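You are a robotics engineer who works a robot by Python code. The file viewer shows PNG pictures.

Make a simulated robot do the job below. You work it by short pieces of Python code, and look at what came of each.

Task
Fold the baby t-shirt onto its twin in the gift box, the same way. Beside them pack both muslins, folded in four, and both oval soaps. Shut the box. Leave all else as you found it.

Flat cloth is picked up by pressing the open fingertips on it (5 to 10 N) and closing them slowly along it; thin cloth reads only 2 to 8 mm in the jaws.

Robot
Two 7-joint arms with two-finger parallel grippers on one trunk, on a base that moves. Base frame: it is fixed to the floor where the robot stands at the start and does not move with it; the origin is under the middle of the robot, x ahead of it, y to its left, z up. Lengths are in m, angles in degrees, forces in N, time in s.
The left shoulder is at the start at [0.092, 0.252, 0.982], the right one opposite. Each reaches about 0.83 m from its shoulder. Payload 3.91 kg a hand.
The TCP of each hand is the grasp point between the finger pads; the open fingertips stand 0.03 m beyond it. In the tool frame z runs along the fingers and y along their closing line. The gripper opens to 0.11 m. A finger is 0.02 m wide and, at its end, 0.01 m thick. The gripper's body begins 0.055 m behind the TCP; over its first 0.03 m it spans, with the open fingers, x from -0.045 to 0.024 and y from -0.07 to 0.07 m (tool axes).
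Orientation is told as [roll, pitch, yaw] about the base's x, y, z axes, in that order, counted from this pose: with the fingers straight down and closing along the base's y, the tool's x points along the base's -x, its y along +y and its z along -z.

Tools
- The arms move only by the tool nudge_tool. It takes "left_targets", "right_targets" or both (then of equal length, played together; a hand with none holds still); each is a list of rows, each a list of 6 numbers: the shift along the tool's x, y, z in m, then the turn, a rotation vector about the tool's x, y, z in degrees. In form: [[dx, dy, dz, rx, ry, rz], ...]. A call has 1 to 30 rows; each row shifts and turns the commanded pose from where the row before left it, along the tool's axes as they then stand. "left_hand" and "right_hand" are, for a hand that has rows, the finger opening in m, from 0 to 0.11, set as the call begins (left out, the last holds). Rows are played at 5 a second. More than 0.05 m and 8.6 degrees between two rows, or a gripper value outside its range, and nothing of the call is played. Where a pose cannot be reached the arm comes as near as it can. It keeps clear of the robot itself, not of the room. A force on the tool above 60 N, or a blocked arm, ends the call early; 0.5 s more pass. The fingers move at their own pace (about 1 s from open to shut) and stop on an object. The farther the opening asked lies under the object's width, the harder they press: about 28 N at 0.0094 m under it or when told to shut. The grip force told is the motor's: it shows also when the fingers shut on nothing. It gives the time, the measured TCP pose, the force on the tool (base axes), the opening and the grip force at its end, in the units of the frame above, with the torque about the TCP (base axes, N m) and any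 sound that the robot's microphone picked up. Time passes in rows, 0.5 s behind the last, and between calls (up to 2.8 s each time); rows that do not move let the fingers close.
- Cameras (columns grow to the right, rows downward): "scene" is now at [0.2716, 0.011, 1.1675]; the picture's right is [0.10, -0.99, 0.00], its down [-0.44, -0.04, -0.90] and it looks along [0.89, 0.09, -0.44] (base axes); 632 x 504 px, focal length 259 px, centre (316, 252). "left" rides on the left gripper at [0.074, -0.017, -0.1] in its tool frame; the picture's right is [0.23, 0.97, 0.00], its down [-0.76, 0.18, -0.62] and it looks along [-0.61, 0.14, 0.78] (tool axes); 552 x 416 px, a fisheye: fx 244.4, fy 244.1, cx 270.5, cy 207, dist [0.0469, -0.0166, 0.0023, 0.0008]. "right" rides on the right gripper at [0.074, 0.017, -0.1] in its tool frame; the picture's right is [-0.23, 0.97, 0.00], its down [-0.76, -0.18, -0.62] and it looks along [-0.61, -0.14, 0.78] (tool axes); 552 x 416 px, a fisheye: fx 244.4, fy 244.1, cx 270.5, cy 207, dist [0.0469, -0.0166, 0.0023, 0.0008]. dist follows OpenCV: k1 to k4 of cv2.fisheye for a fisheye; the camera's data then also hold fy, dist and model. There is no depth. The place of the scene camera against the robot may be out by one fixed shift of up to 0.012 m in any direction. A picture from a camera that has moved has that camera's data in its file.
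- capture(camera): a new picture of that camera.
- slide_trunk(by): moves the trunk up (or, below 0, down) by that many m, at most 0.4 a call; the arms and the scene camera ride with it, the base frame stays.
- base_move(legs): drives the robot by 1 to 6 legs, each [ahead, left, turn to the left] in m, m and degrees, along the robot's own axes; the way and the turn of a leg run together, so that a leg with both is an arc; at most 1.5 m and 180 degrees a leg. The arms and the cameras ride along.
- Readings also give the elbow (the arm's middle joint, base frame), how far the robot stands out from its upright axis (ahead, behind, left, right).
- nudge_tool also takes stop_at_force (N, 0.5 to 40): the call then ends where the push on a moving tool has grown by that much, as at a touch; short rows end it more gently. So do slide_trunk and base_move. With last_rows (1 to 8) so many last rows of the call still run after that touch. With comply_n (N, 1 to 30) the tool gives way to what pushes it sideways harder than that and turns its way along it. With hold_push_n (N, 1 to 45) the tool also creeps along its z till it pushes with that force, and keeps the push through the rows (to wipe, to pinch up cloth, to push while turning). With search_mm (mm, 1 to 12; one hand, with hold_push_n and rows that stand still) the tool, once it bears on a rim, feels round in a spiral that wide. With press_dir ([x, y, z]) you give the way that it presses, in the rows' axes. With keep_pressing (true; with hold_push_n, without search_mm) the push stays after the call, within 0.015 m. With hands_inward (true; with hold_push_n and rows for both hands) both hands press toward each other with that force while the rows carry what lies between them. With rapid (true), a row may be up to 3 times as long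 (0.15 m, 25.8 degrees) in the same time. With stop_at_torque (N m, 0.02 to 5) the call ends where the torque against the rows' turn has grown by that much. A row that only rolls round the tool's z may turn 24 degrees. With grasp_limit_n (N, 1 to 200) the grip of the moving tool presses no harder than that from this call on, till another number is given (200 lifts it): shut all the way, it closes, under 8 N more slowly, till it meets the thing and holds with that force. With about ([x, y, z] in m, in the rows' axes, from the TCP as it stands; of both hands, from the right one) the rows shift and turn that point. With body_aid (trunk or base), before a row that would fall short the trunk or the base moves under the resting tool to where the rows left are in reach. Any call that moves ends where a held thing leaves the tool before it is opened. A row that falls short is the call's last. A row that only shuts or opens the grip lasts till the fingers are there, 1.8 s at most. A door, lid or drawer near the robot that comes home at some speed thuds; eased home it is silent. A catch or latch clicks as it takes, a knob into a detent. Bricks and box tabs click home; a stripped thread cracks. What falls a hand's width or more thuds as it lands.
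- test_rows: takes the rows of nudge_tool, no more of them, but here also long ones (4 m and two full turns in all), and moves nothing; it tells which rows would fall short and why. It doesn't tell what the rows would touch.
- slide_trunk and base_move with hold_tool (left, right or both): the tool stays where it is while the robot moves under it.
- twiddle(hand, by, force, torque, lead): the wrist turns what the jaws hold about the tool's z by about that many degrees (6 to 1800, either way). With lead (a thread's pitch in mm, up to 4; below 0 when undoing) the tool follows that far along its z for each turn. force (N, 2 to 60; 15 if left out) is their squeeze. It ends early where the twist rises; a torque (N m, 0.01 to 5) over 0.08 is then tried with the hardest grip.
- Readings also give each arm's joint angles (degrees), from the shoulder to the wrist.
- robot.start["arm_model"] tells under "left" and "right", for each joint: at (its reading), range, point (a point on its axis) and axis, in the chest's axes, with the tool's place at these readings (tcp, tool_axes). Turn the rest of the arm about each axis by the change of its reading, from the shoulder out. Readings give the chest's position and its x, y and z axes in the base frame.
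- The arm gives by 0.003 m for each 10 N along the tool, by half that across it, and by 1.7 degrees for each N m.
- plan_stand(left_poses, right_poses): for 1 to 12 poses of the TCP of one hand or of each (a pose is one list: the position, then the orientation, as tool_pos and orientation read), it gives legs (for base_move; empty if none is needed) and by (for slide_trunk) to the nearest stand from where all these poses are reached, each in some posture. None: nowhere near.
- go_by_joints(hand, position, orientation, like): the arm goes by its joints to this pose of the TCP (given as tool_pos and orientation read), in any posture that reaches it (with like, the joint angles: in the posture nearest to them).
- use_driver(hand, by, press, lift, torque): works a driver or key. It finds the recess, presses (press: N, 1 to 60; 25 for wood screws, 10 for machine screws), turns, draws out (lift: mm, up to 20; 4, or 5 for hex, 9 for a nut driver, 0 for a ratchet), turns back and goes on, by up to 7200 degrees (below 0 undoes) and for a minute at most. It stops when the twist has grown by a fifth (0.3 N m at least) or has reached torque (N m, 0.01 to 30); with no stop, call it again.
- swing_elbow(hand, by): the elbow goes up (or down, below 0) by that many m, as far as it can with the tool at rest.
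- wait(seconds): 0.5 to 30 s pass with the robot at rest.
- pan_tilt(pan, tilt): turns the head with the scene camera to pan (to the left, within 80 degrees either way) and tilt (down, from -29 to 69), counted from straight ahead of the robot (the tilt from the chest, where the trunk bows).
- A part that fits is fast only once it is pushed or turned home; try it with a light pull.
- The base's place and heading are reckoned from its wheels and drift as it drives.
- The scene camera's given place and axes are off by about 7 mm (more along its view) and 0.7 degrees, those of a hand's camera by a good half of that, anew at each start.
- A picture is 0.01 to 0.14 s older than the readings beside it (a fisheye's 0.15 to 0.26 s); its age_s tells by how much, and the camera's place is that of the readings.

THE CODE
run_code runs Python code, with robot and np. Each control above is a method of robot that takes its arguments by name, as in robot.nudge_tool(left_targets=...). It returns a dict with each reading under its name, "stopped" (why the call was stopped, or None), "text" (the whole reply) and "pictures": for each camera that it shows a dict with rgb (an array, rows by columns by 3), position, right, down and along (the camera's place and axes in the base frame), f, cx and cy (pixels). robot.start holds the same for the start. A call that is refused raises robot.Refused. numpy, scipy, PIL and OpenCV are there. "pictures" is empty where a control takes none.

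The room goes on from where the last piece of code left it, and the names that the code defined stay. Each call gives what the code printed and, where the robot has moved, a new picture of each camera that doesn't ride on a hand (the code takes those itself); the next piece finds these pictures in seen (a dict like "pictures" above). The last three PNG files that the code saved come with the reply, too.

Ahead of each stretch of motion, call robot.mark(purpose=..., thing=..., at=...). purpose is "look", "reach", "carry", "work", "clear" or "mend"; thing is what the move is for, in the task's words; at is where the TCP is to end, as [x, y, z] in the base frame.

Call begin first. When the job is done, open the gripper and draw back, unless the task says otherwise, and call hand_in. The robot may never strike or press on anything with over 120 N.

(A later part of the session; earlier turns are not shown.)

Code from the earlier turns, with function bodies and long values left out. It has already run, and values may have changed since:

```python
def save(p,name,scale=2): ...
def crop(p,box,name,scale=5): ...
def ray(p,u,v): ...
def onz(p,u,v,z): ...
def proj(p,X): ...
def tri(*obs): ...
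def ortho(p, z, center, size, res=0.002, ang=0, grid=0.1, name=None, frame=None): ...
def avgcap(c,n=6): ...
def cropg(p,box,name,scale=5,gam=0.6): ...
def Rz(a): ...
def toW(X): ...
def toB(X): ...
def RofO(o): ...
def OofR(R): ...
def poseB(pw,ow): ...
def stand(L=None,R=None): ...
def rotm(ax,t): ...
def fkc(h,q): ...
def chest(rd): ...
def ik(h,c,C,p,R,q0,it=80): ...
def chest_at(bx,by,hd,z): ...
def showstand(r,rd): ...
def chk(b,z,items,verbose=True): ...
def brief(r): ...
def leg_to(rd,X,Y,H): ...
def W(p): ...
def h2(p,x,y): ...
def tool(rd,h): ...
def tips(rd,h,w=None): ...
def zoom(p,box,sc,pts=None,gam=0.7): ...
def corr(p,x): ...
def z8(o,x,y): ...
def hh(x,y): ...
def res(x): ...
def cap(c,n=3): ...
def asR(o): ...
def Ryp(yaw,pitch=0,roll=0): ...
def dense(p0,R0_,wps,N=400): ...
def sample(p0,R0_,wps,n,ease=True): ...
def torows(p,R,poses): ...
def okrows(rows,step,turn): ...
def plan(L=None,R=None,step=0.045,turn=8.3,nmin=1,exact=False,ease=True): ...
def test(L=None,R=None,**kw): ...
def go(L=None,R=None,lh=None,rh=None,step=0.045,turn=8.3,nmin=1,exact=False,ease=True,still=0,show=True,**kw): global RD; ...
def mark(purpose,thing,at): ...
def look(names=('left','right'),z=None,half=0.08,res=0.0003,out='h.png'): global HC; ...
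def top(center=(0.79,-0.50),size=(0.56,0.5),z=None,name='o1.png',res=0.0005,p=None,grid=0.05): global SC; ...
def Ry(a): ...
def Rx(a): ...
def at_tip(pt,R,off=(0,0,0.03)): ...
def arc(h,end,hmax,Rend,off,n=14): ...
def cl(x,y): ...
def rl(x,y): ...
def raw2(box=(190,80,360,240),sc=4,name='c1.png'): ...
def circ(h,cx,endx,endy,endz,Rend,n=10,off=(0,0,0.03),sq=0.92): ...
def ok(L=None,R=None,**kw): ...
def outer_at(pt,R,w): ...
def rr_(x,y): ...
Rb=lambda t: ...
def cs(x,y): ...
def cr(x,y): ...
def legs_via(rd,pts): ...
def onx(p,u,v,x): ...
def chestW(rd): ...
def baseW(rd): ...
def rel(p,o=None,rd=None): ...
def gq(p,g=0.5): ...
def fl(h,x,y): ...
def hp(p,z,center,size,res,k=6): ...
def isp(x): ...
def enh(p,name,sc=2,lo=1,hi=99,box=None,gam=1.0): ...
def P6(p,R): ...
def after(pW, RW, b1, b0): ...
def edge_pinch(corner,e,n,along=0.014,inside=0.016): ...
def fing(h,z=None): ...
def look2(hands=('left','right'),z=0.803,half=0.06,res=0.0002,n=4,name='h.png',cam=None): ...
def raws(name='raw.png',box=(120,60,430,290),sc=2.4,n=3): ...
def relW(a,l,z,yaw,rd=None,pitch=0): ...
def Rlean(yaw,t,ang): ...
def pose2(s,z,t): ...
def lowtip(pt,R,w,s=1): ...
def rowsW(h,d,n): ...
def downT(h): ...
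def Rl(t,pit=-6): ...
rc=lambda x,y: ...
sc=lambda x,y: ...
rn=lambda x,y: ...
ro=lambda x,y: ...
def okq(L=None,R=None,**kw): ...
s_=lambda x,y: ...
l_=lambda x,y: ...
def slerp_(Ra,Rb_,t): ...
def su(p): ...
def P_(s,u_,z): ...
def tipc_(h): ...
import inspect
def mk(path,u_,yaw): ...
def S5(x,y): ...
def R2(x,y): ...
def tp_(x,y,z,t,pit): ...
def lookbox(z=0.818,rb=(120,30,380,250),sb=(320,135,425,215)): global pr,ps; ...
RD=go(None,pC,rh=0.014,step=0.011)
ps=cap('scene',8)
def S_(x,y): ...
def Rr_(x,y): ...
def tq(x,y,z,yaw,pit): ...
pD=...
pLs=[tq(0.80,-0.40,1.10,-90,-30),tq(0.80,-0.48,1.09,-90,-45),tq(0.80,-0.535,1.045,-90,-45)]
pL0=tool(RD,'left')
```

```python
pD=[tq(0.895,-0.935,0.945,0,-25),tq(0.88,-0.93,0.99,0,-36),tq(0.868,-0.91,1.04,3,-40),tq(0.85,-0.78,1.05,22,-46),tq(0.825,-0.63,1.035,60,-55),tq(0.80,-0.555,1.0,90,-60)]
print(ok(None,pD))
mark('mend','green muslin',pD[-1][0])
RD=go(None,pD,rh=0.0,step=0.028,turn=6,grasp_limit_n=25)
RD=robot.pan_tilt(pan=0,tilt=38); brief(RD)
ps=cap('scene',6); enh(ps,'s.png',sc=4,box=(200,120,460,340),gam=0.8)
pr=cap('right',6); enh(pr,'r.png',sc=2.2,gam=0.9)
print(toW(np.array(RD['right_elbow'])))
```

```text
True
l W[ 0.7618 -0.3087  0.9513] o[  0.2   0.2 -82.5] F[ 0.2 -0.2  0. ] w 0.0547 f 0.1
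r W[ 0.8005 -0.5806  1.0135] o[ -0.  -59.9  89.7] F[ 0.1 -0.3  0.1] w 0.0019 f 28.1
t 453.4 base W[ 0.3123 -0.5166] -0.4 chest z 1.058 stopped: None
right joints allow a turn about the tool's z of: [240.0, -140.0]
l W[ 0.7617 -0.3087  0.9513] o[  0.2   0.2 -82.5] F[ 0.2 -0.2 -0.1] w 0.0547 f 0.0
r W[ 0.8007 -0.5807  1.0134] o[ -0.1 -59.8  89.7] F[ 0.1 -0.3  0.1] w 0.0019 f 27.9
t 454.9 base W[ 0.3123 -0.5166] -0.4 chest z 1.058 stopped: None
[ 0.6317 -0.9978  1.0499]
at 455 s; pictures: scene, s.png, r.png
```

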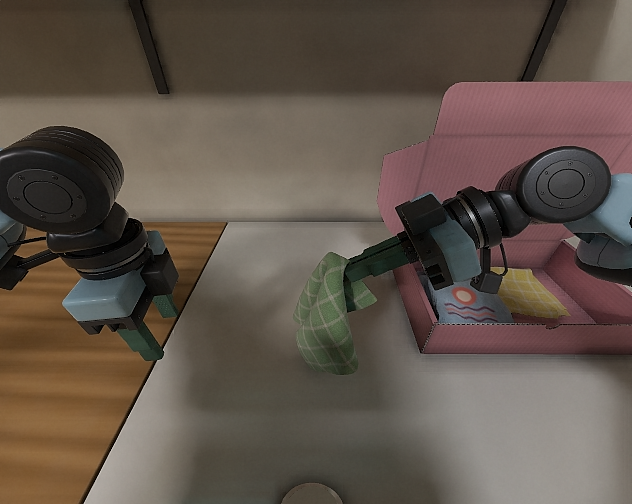

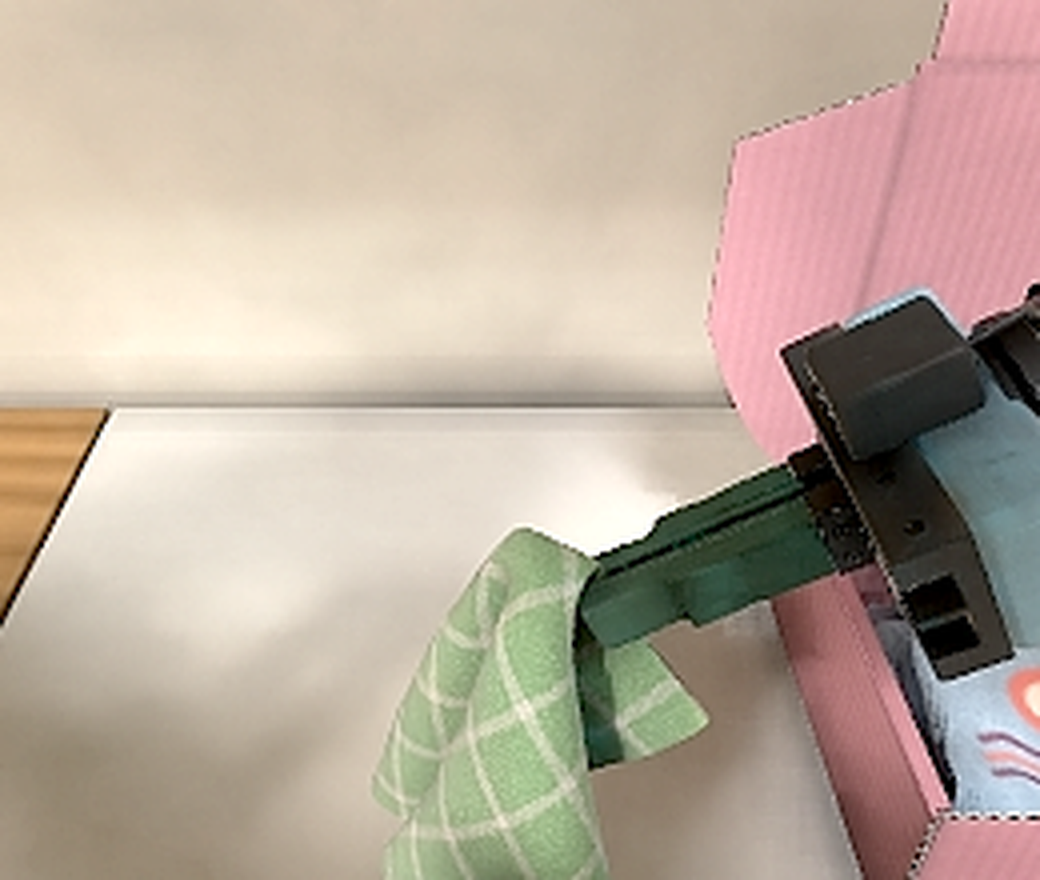

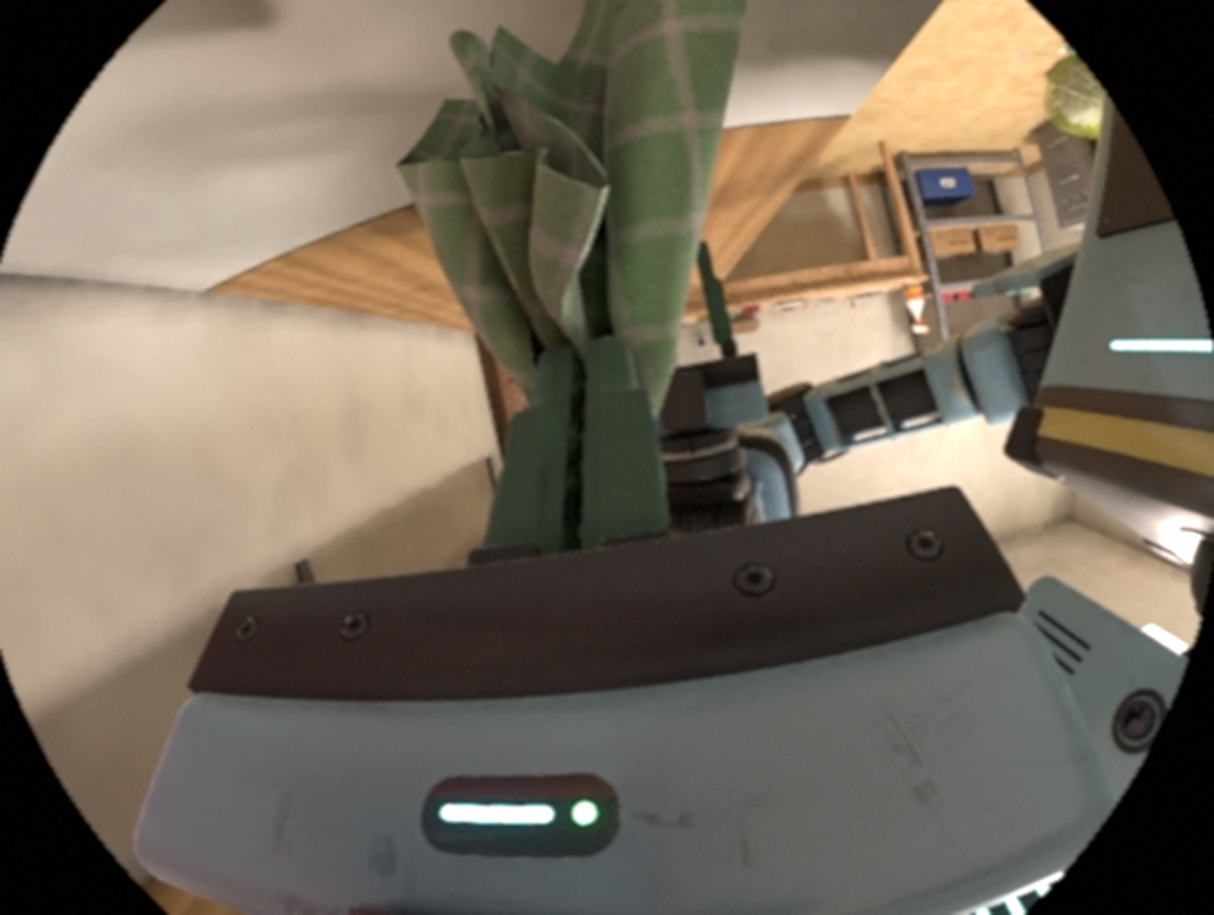

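```python
ps=cap('scene',8); enh(ps,'s.png',sc=8,box=(270,235,400,390),gam=0.7)
pr=cap('right',8); enh(pr,'r.png',sc=5,box=(150,0,370,210),gam=0.7)
pl=cap('left',4); enh(pl,'l.png',sc=2,gam=0.8)
```

```text
at 455 s; pictures: s.png, r.png, l.png
```

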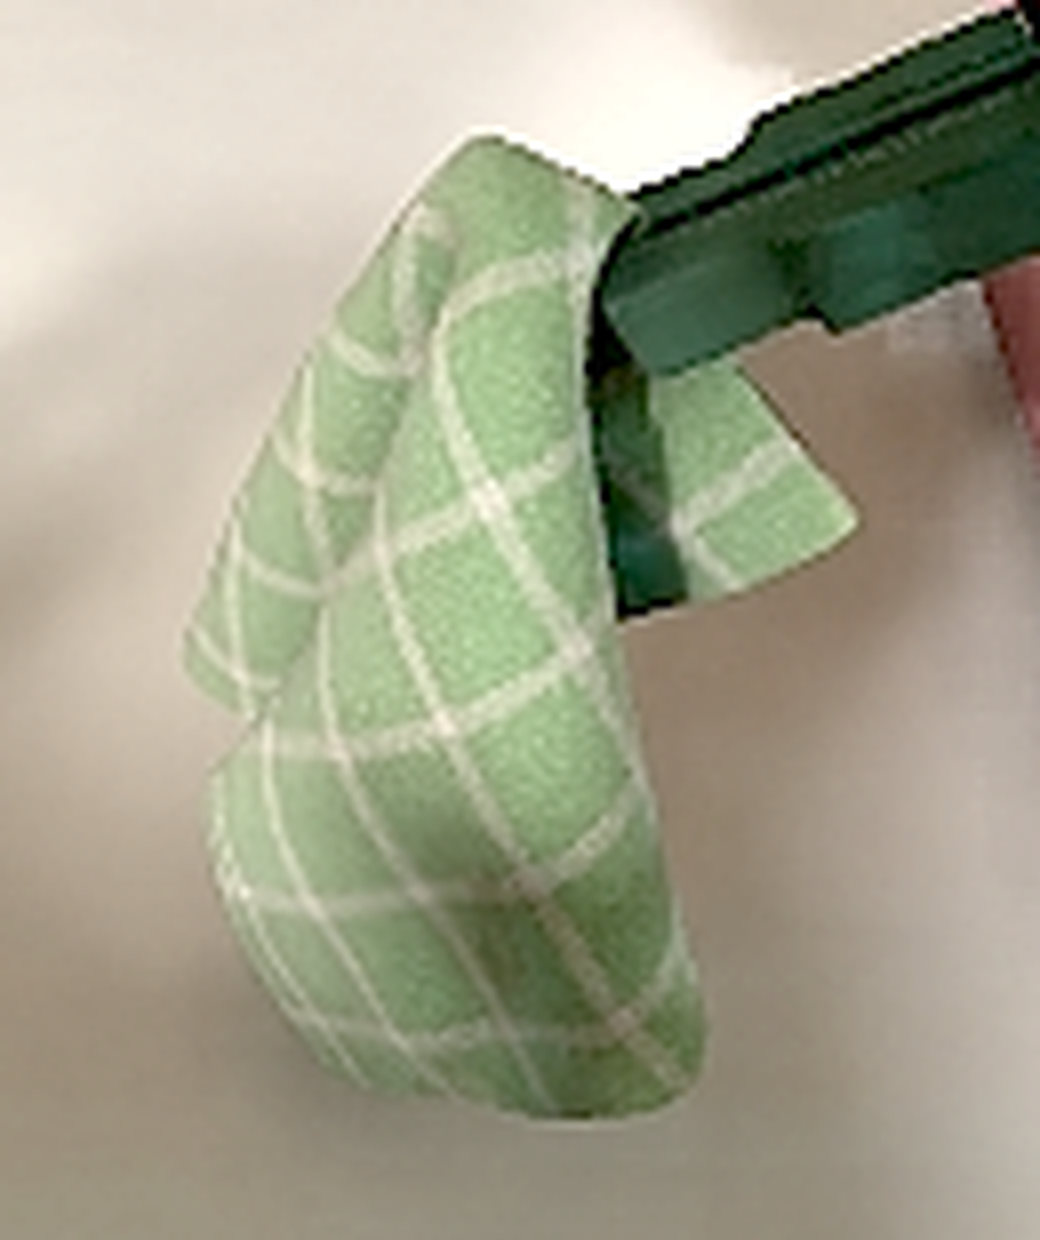

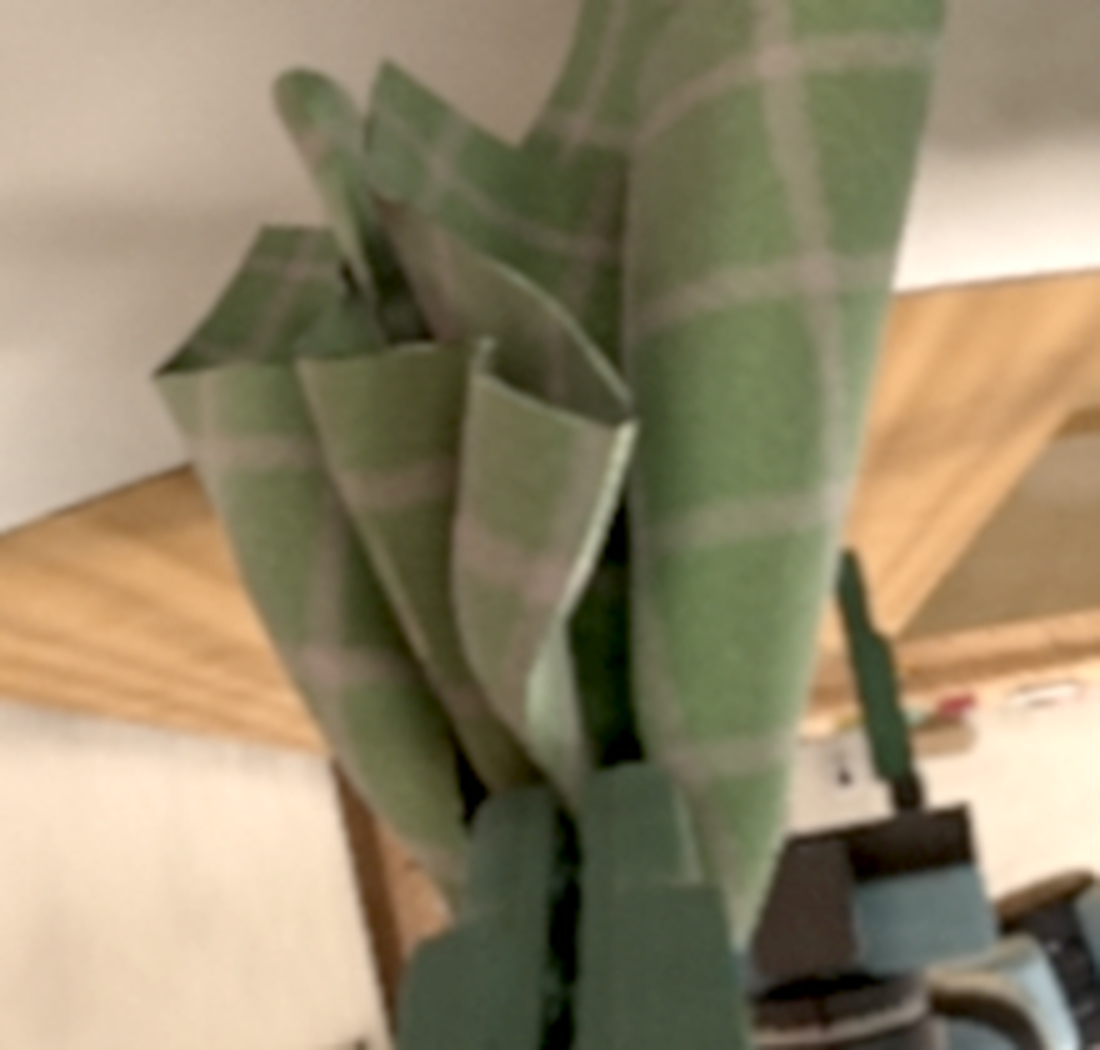

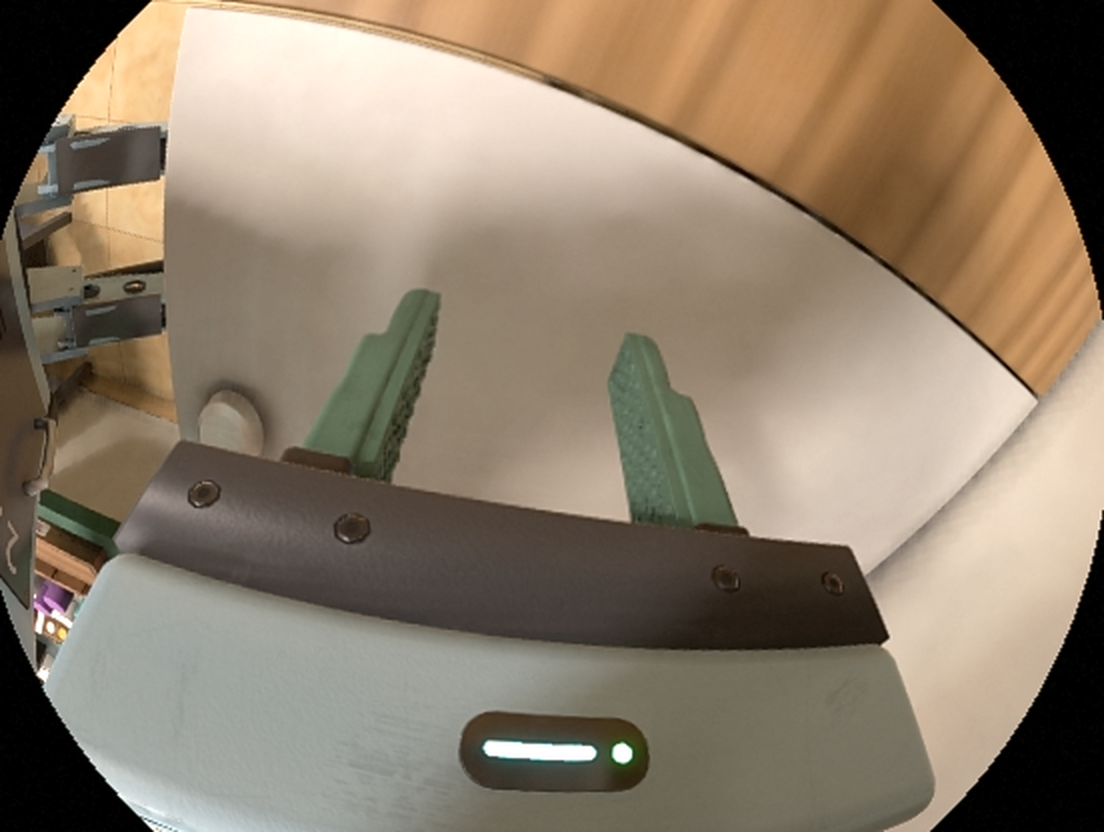

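```python
pE=[tq(0.785,-0.53,1.04,62,-35),tq(0.765,-0.50,1.06,28,-12),tq(0.75,-0.48,1.062,0,0)]
pLr=[(pL0[0]+np.array([-0.005,0.01,0.0]),pL0[1]),(pL0[0]+np.array([-0.01,0.03,0.0]),pL0[1]),(pL0[0]+np.array([-0.01,0.04,0.0]),pL0[1])]
print(ok(None,pE))
mark('mend','green muslin',pE[-1][0])
RD=go(None,pE,step=0.03,turn=7)
ps=cap('scene',8); enh(ps,'s.png',sc=5,box=(210,170,400,400),gam=0.7)
pr=cap('right',8); enh(pr,'r.png',sc=4,box=(140,10,420,260),gam=0.8)
```

```text
True
l W[ 0.7616 -0.3088  0.9515] o[  0.2   0.1 -82.5] F[ 0.2 -0.1  0.1] w 0.0547 f 0.1
r W[ 0.7496 -0.4804  1.0922] o[0.  0.  0.3] F[-0.2  0.5 -0.5] w 0.0019 f 27.6
t 459.6 base W[ 0.3123 -0.5166] -0.4 chest z 1.056 stopped: None
right joints allow a turn about the tool's z of: [100.0, -260.0]
at 460 s; pictures: scene, s.png, r.png
```

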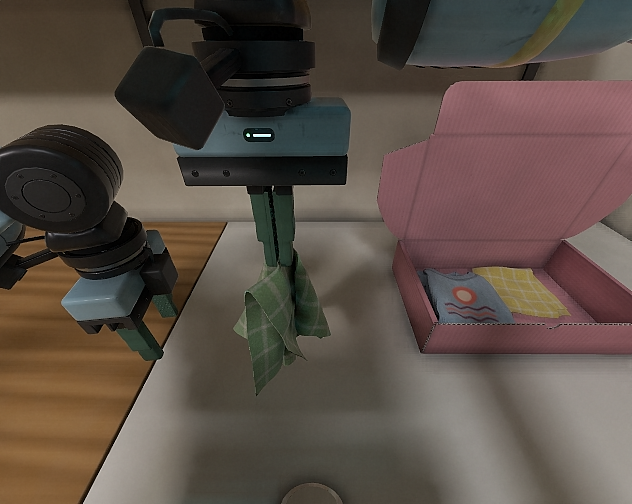

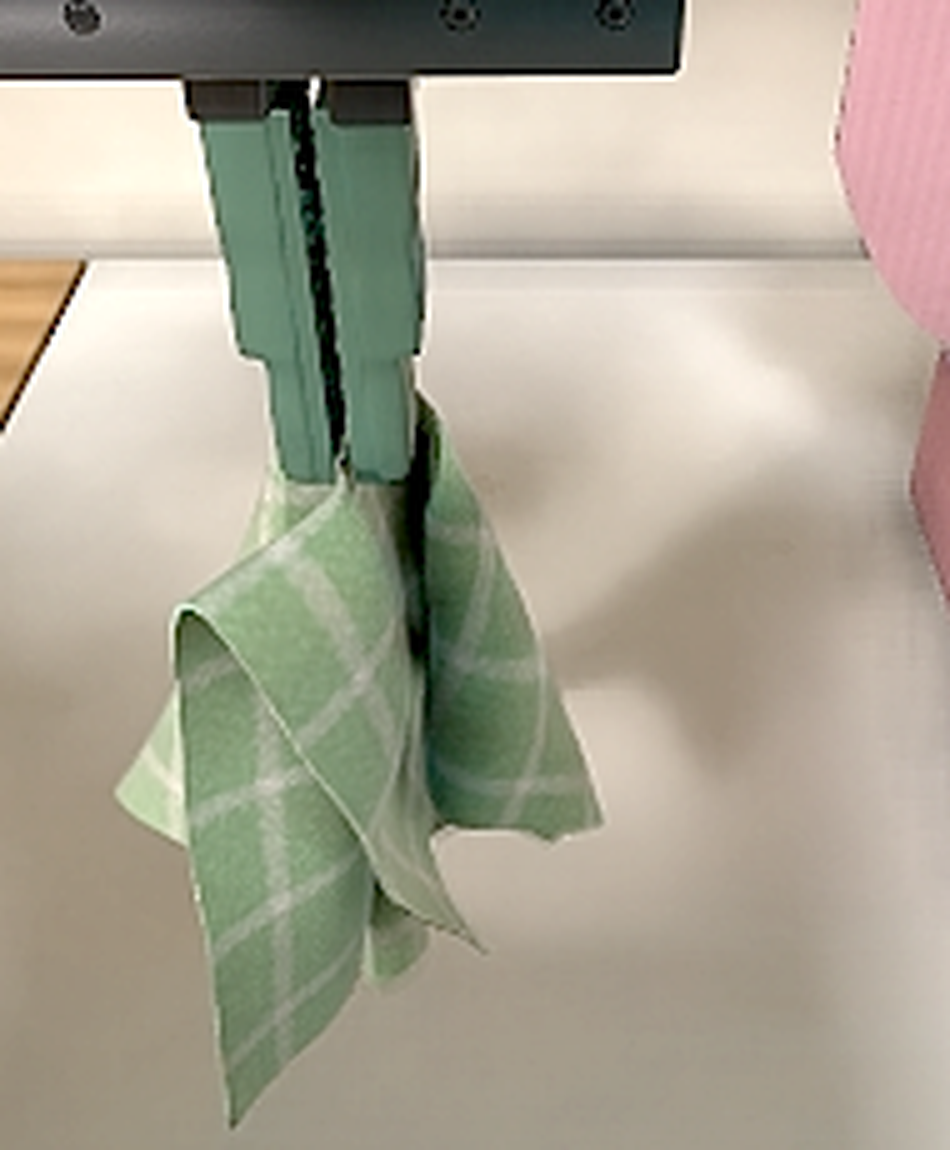

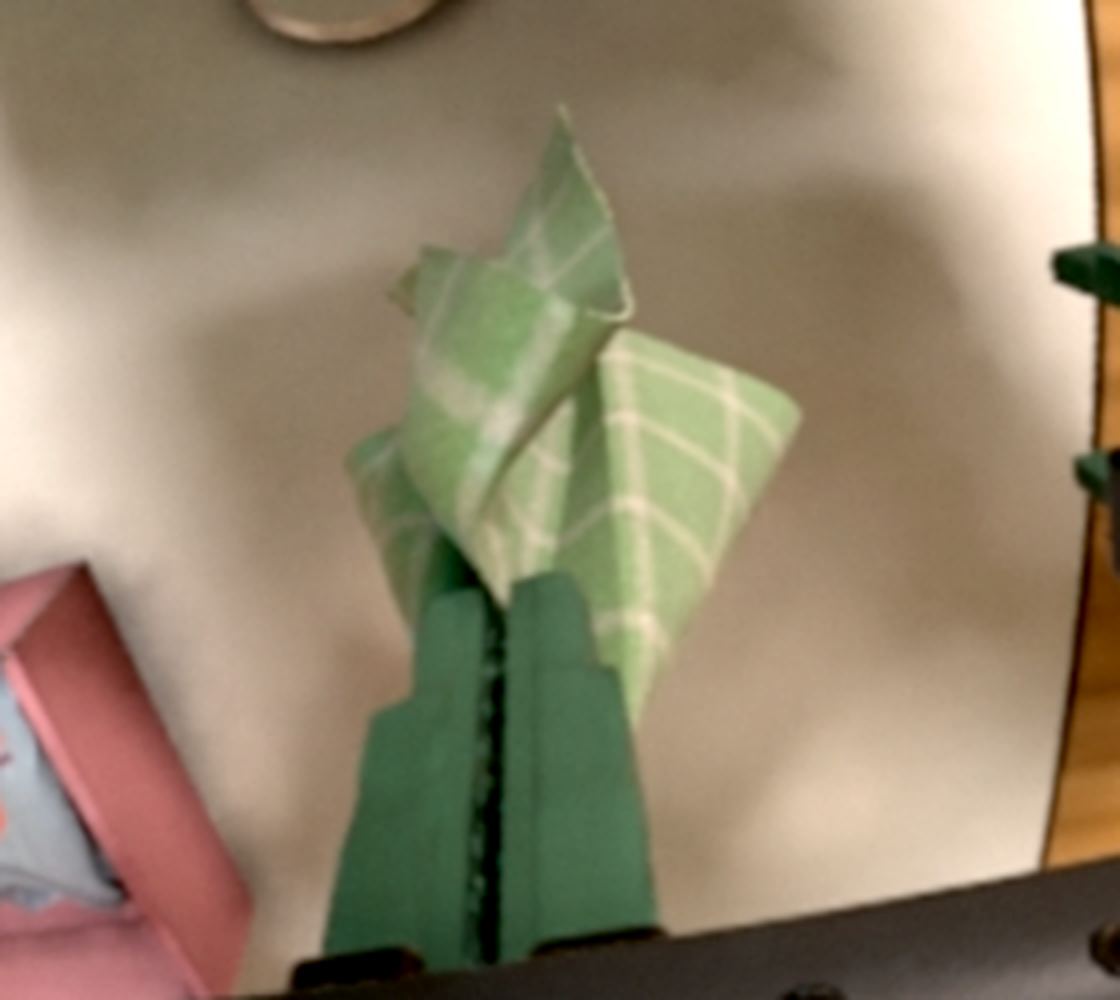

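```python
def S_(x,y): return (210+x/5,170+y/5)
def Q_(x,y): return (140+x/4,10+y/4)
tp=tipc_('right'); print(tp)
for k,(a,b) in {'A1':(S_(232,1128),Q_(561,103)),'A2':(S_(487,952),Q_(388,295)),'A2b':(S_(487,952),Q_(425,247)),'crestA':(S_(185,607),Q_(625,318)),'lobeL':(S_(115,795),Q_(803,410)),'lobeR':(S_(604,822),Q_(346,460)),
   'A1 line x':(S_(283,1035),Q_(540,250))}.items():
    X,e=tri((ps,*a),(pr,*b)); print(k,X,X-tp,e)
```

```text
[ 0.7496 -0.4804  1.0622]
A1 [ 0.6751 -0.4529  0.9335] [-0.0746  0.0274 -0.1287] [0.0005, 0.0005]
A2 [ 0.7132 -0.5058  0.9347] [-0.0364 -0.0254 -0.1275] [0.0005, 0.0005]
A2b [ 0.705  -0.4993  0.944 ] [-0.0447 -0.0189 -0.1182] [0.0068, 0.0068]
crestA [ 0.7066 -0.4564  1.0576] [-0.043   0.024  -0.0046] [0.0009, 0.0009]
lobeL [ 0.7739 -0.3988  0.9104] [ 0.0242  0.0815 -0.1518] [0.0003, 0.0003]
lobeR [ 0.761  -0.5352  0.9146] [ 0.0113 -0.0549 -0.1476] [0.0003, 0.0003]
A1 line x [ 0.7111 -0.4607  0.9066] [-0.0385  0.0197 -0.1556] [0.0066, 0.0066]
at 460 s; pictures: none, as the robot has not moved
```

```python
enh(pr,'r.png',sc=14,box=(230,25,310,105),gam=0.8)
enh(ps,'s.png',sc=12,box=(235,310,325,402),gam=0.7)
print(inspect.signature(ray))
def line3(p1,a1,b1,p2,a2,b2):
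    def rr(p,px):
        r=ray(p,*px); return r[1] if isinstance(r,tuple) else r
    n1=np.cross(rr(p1,a1),rr(p1,b1)); n2=np.cross(rr(p2,a2),rr(p2,b2))
    n1/=np.linalg.norm(n1); n2/=np.linalg.norm(n2)
    d=np.cross(n1,n2); return d/np.linalg.norm(d), np.linalg.norm(d)
print(ray(ps,300,300))
print(line3(ps,S_(232,1128),S_(365,950),pr,Q_(561,103),Q_(505,255)))
print(line3(ps,S_(232,1128),S_(200,880),pr,Q_(561,103),Q_(612,220)))
```

```text
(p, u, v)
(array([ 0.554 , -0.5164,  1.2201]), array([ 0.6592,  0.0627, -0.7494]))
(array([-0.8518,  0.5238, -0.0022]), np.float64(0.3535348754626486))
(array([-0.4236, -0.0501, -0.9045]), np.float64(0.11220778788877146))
at 460 s; pictures: r.png, s.png
```

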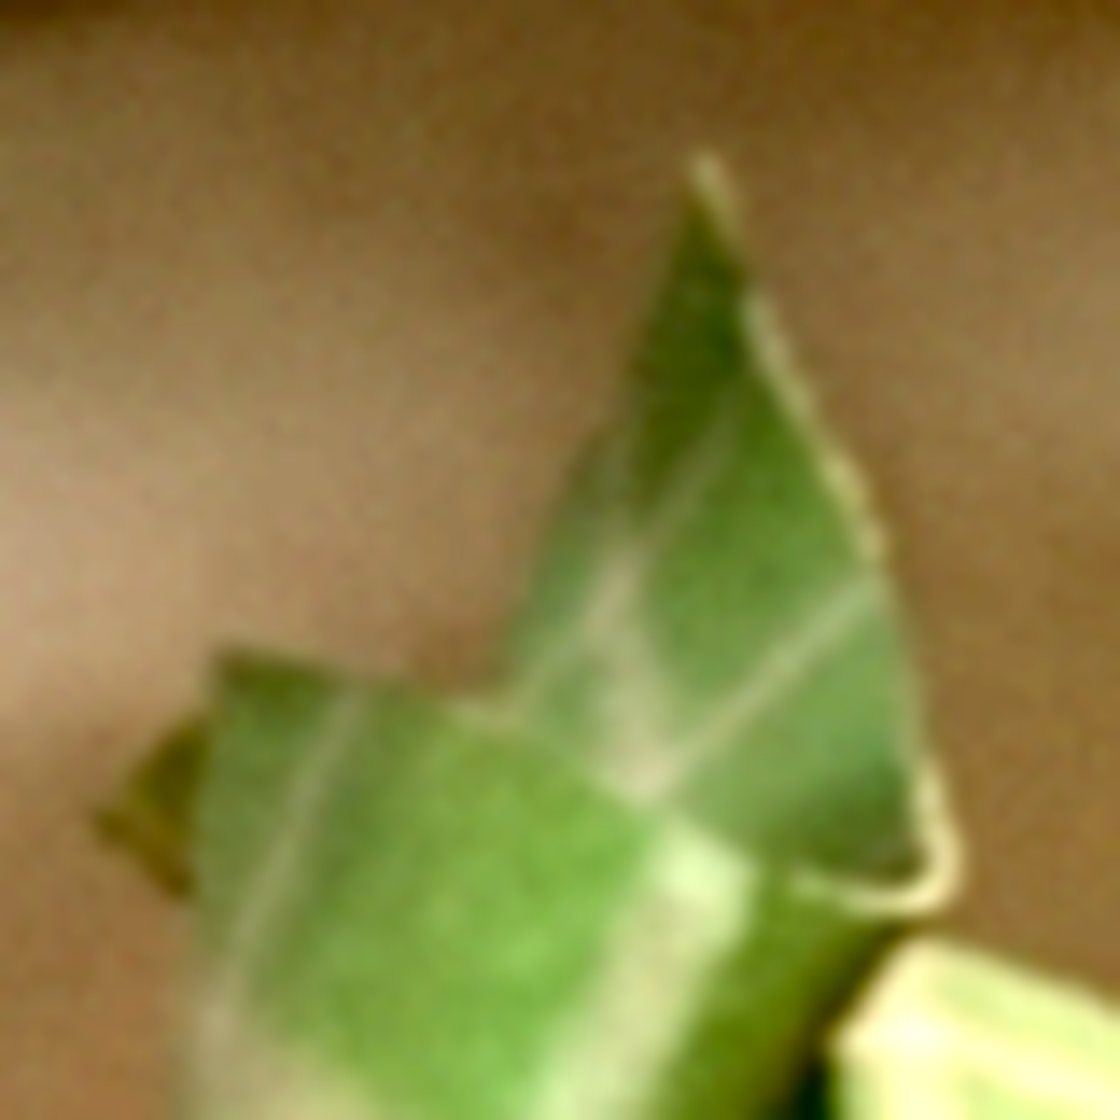

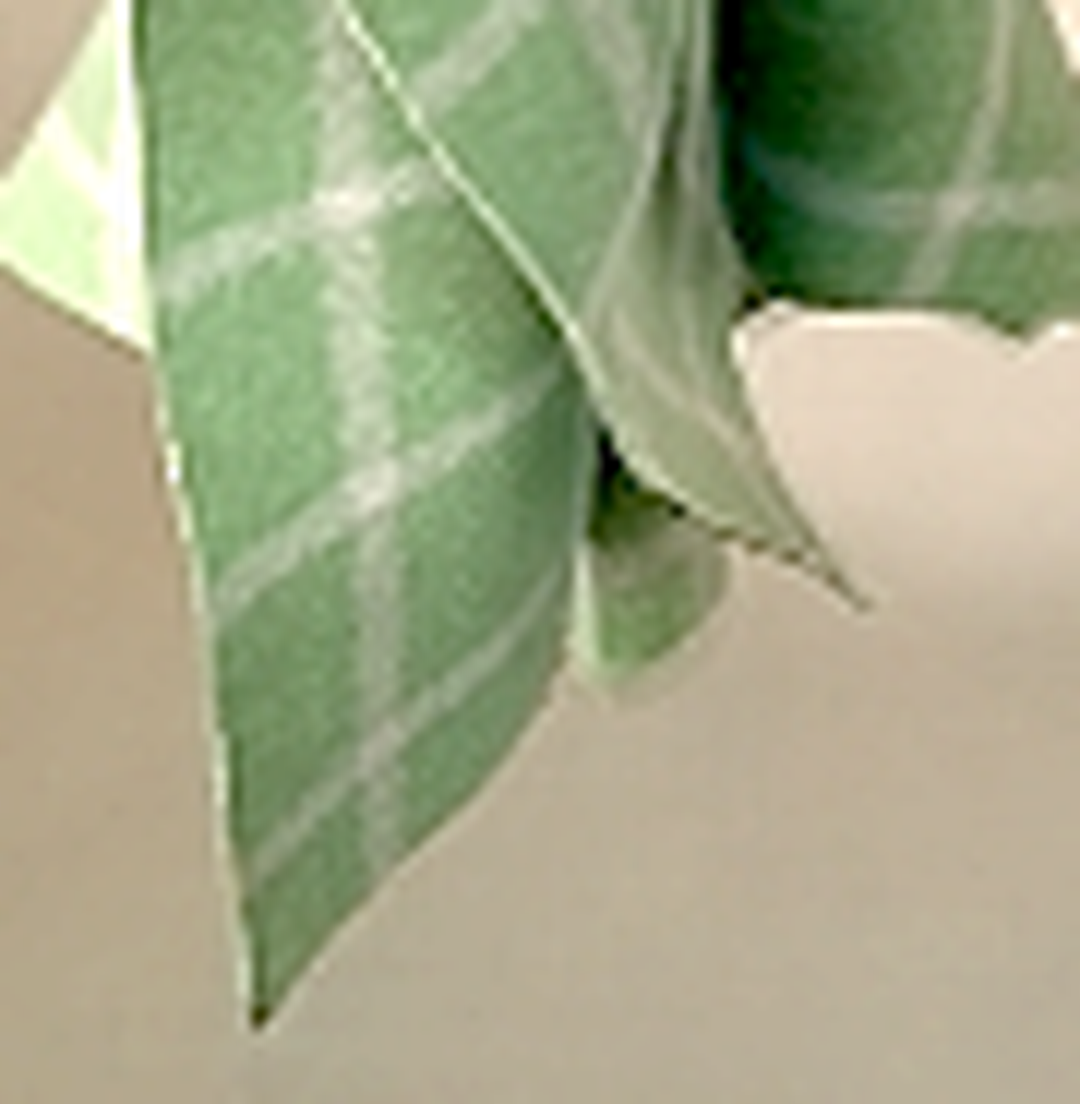

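```python
RLa=Ryp(-82,-75); print(RLa)
Rn=[tq(0.76,-0.49,1.064,-25,0),tq(0.77,-0.50,1.066,-50,0)]
A1p=np.array([0.743,-0.425,0.937])
Ln=[tq(0.745,-0.315,0.945,-82,-38),at_tip(A1p-0.06*RLa[:,2]-0.012*RLa[:,0],RLa)]
print(Ln[1][0],ok(Ln,Rn), ok(Ln+[at_tip(A1p+0.02*RLa[:,2]-0.012*RLa[:,0],RLa)],Rn+[Rn[-1]]))
```

```text
[[-0.036   0.9903  0.1344]
 [ 0.2563  0.1392 -0.9565]
 [-0.9659  0.     -0.2588]]
[ 0.7313 -0.342   0.9719] True True
at 460 s; pictures: scene
```

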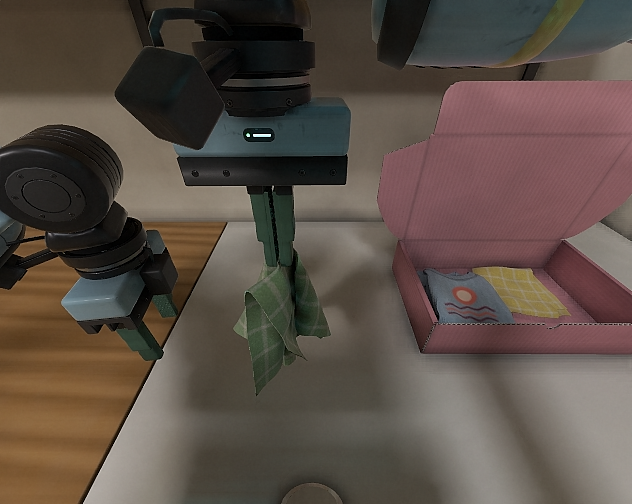

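```python
mark('mend','green muslin',Ln[-1][0])
RD=go(Ln,Rn,lh=0.034,step=0.03,turn=6)
ps=cap('scene',8); enh(ps,'s.png',sc=5,box=(170,190,380,400),gam=0.7)
pr=cap('right',8); enh(pr,'r.png',sc=4,box=(140,10,420,260),gam=0.8)
pl=cap('left',8); enh(pl,'l.png',sc=4,box=(150,40,420,290),gam=0.8)
print(toW(np.array(RD['left_elbow'])))
```

```text
l W[ 0.7322 -0.3414  0.9715] o[  0.6 -74.8 -82.2] F[-0.1  0.6 -0.1] w 0.0336 f 0.2
r W[ 0.7702 -0.5005  1.0955] o[ -0.2   0.  -50. ] F[-0.3  0.4 -0.6] w 0.0019 f 28.4
t 464.2 base W[ 0.3123 -0.5166] -0.4 chest z 1.056 stopped: None
left joints allow a turn about the tool's z of: [110.0, -250.0]
right joints allow a turn about the tool's z of: [50.0, -300.0]
[0.4847 0.0563 1.0231]
at 465 s; pictures: scene, s.png, r.png, l.png
```

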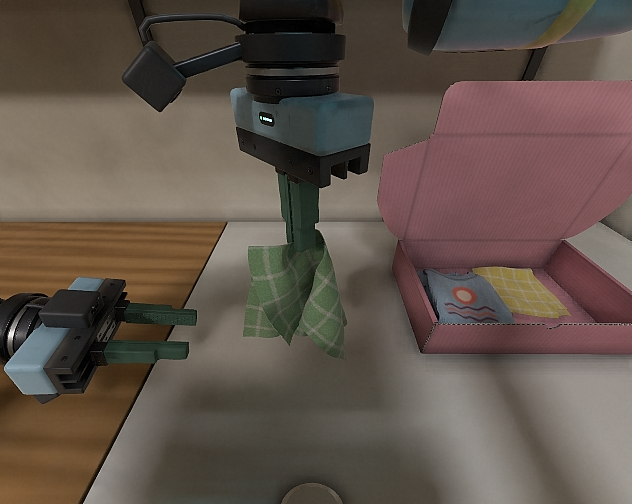

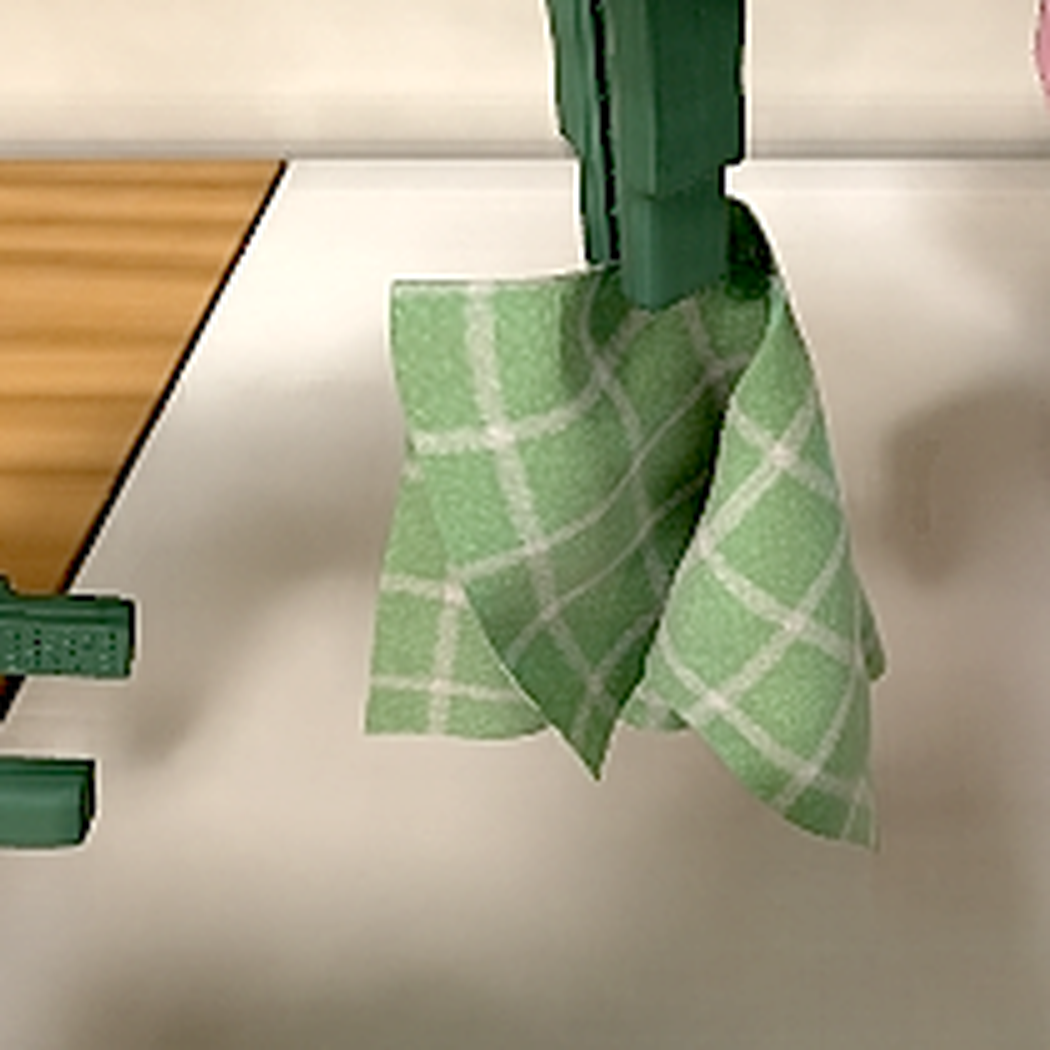

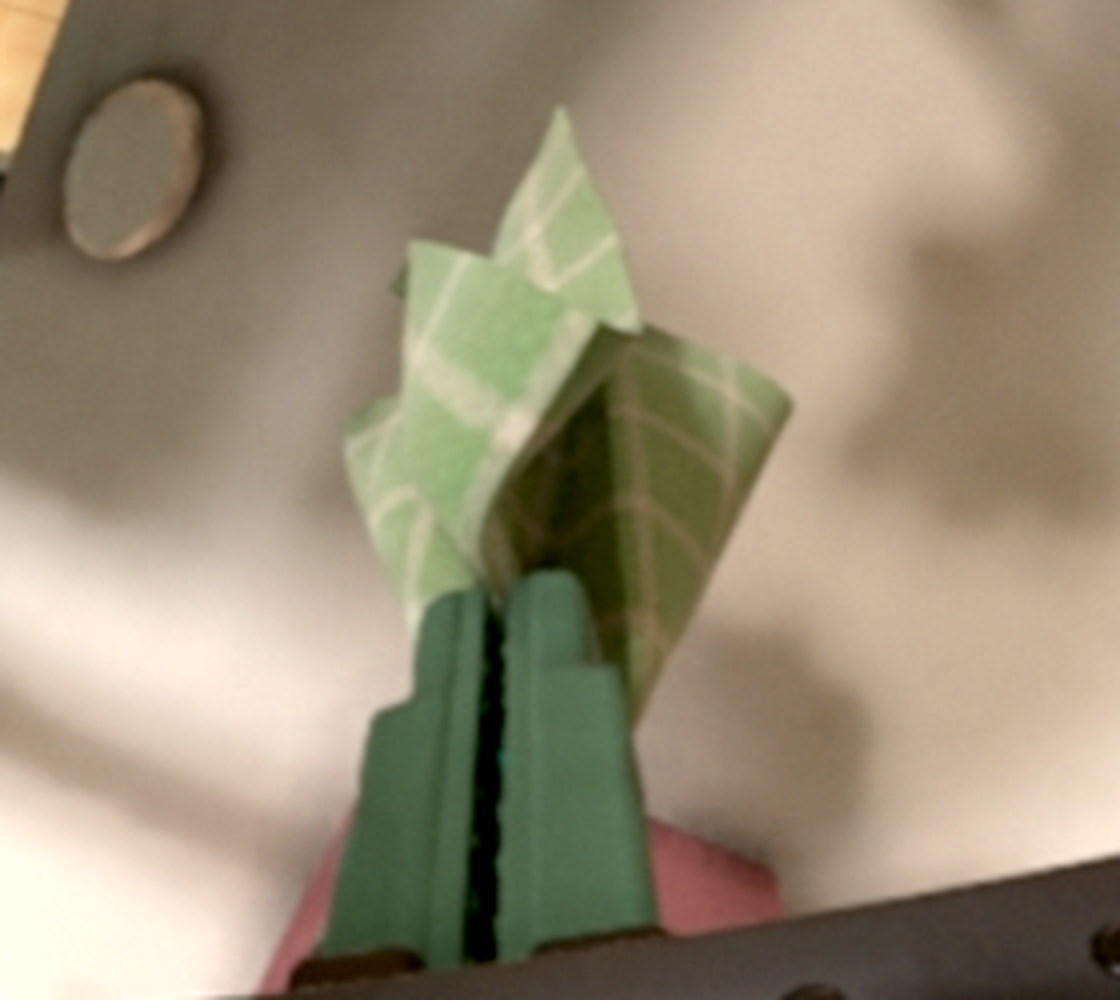

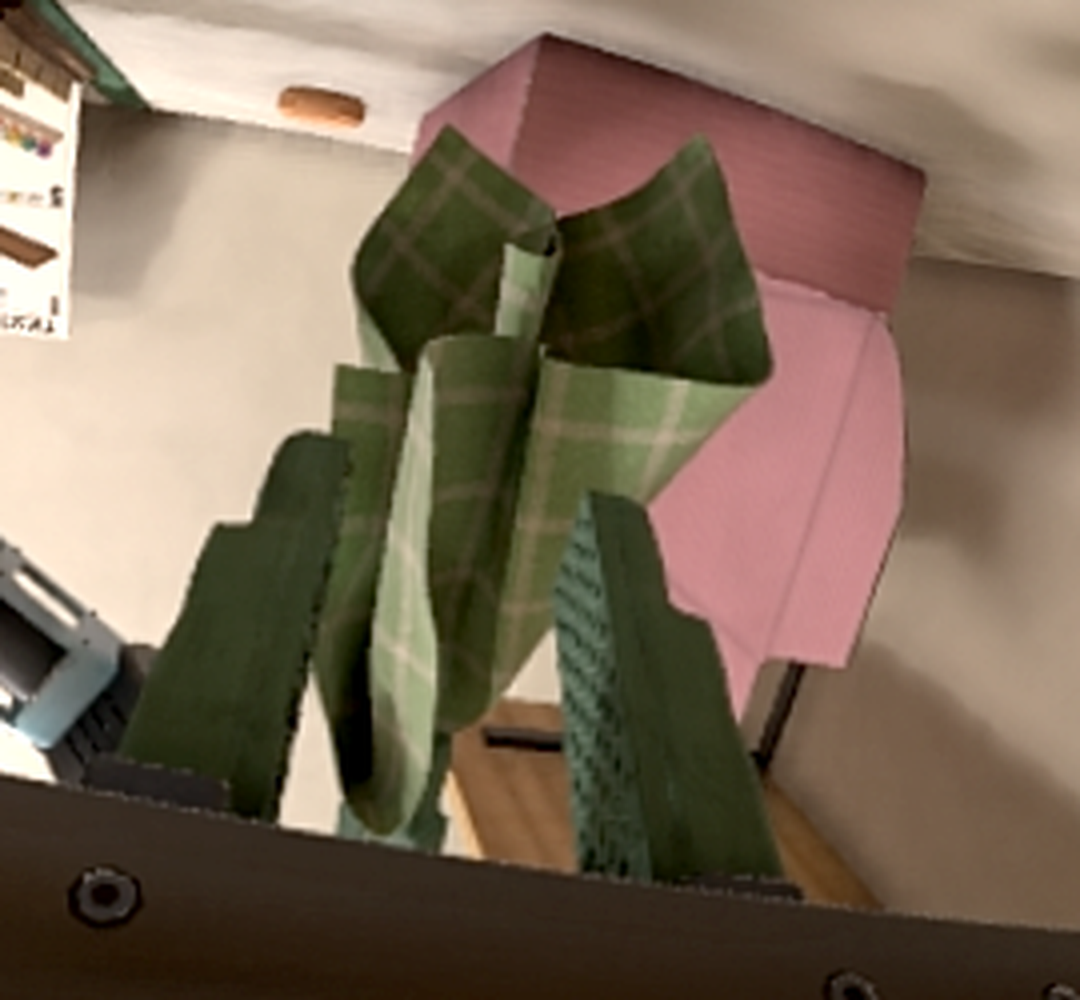

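```python
def S_(x,y): return (170+x/5,190+y/5)
def Q_(x,y): return (140+x/4,10+y/4)
def Lq(x,y): return (150+x/4,40+y/4)
A1,e=tri((ps,*S_(365,735)),(pr,*Q_(561,106))); print(A1,e)
uvl=proj(pl,A1); print(uvl,(np.array(uvl)-[150,40])*4)
A2,e=tri((ps,*S_(600,780)),(pl,*Lq(337,365))); print('A2',A2,e)
X1,e=tri((ps,*S_(440,686)),(pr,*Q_(532,208))); print('x',X1,e,(np.array(proj(pl,X1))-[150,40])*4)
X2,e=tri((ps,*S_(452,592)),(pr,*Q_(551,292))); print('x2',X2,e,(np.array(proj(pl,X2))-[150,40])*4)
enh(pl,'l.png',sc=10,box=(215,105,315,230),gam=0.8)
print(tipc_('left'))
```

```text
[ 0.7428 -0.4261  0.9384] [0.0016, 0.0016]
[265.3397 122.4121] [461.3587 329.6485]
A2 [ 0.7222 -0.4854  0.9559] [0.0032, 0.0032]
x [ 0.7467 -0.4487  0.9548] [0.0041, 0.0041] [443.8649 392.831 ]
x2 [ 0.7551 -0.4575  0.983 ] [0.0078, 0.0078] [446.7486 504.6935]
[ 0.7364 -0.37    0.9636]
at 465 s; pictures: l.png
```

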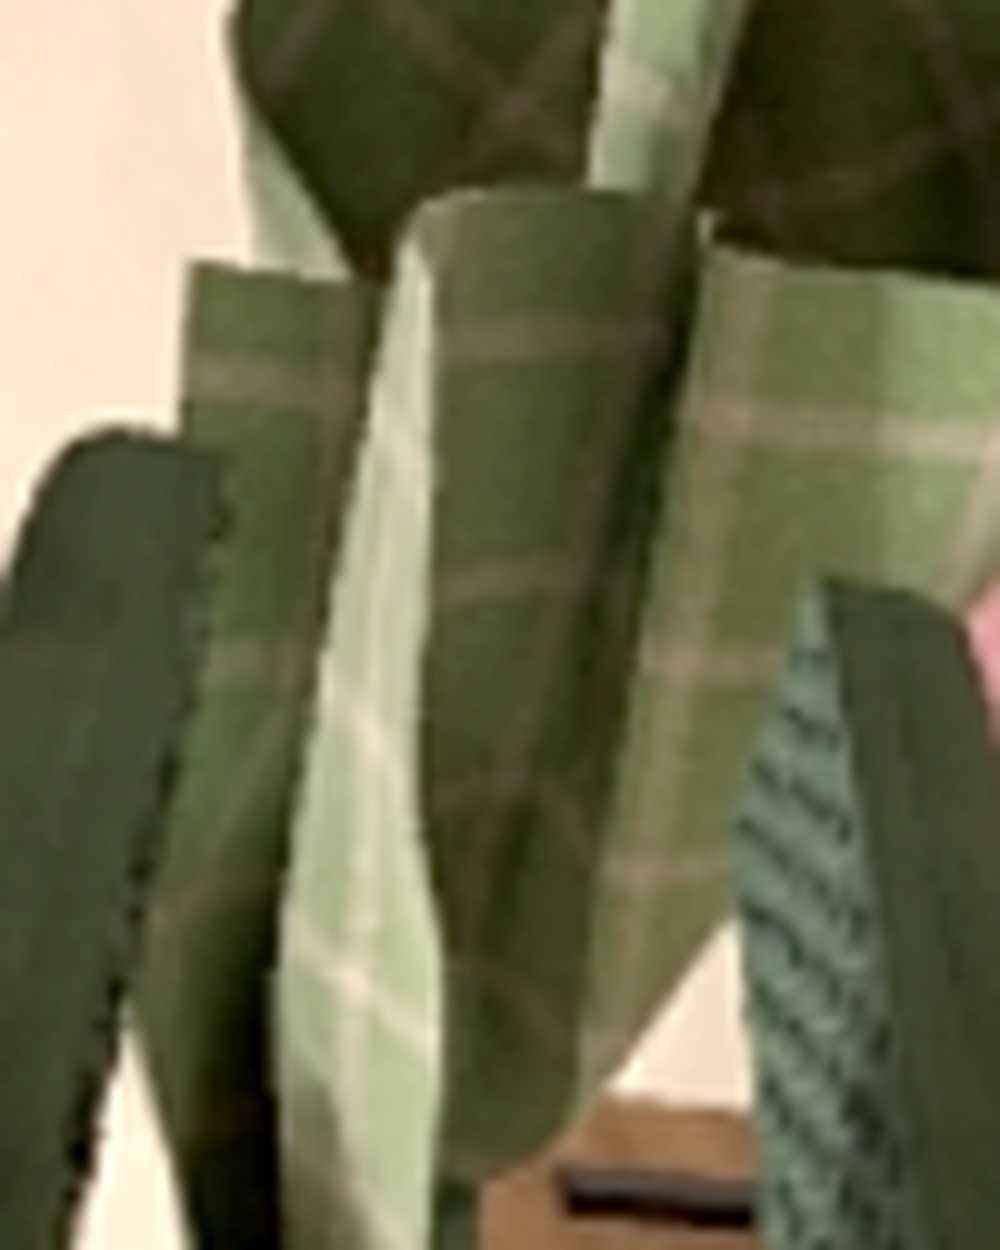

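```python
pL,RL=tool(RD,'left')
def tipcorners(h):
    p,R=tool(RD,h); w=RD[h+'_grip_width']
    return {(sy,sx,o):p+R@np.array([sx*0.009,sy*(w/2+o),0.03]) for sy in (-1,1) for sx in (-1,1) for o in (0,0.008)}
for k,X in tipcorners('left').items():
    print(k,np.round((np.array(proj(ps,X))-[170,190])*5),np.round((np.array(proj(pl,X))-[150,40])*4))
A1b,e=tri((ps,*S_(365,735)),(pl,258.2,132.5)); print(A1b,e,RL.T@(A1b-tipc_('left')))
A1c,e=tri((pr,*Q_(561,106)),(pl,258.2,132.5)); print(A1c,e,RL.T@(A1c-tipc_('left')))
for nm,(a,b) in {'k0 at edge':(S_(372,682),(258.0,145.5)),'k1 at edge':(S_(383,582),(257.0,177.0)),'l1 at side':(S_(438,737),(256.0,128.0))}.items():
    X,e=tri((ps,*a),(pl,*b)); print(nm,X,e,RL.T@(X-A1b))
```

```text
(-1, -1, 0) [ 88. 735.] [334. 551.]
(-1, -1, 0.008) [ 79. 767.] [284. 541.]
(-1, 1, 0) [ 90. 782.] [353. 450.]
(-1, 1, 0.008) [ 82. 814.] [299. 439.]
(1, -1, 0) [121. 613.] [542. 592.]
(1, -1, 0.008) [128. 587.] [589. 602.]
(1, 1, 0) [122. 660.] [574. 496.]
(1, 1, 0.008) [129. 634.] [624. 508.]
[ 0.738  -0.4269  0.9469] [0.0013, 0.0013] [ 0.0013 -0.0068  0.0589]
[ 0.7413 -0.4281  0.9479] [0.002, 0.002] [-0.0001 -0.0037  0.0603]
k0 at edge [ 0.7422 -0.4301  0.9592] [0.0005, 0.0005] [-0.0128  0.0037  0.0005]
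k1 at edge [ 0.7484 -0.4365  0.9885] [0.0002, 0.0002] [-0.043   0.009  -0.0003]
l1 at side [ 0.7384 -0.4443  0.9453] [0.0013, 0.0013] [-0.003  -0.0022  0.0171]
at 465 s; pictures: none, as the robot has not moved
```

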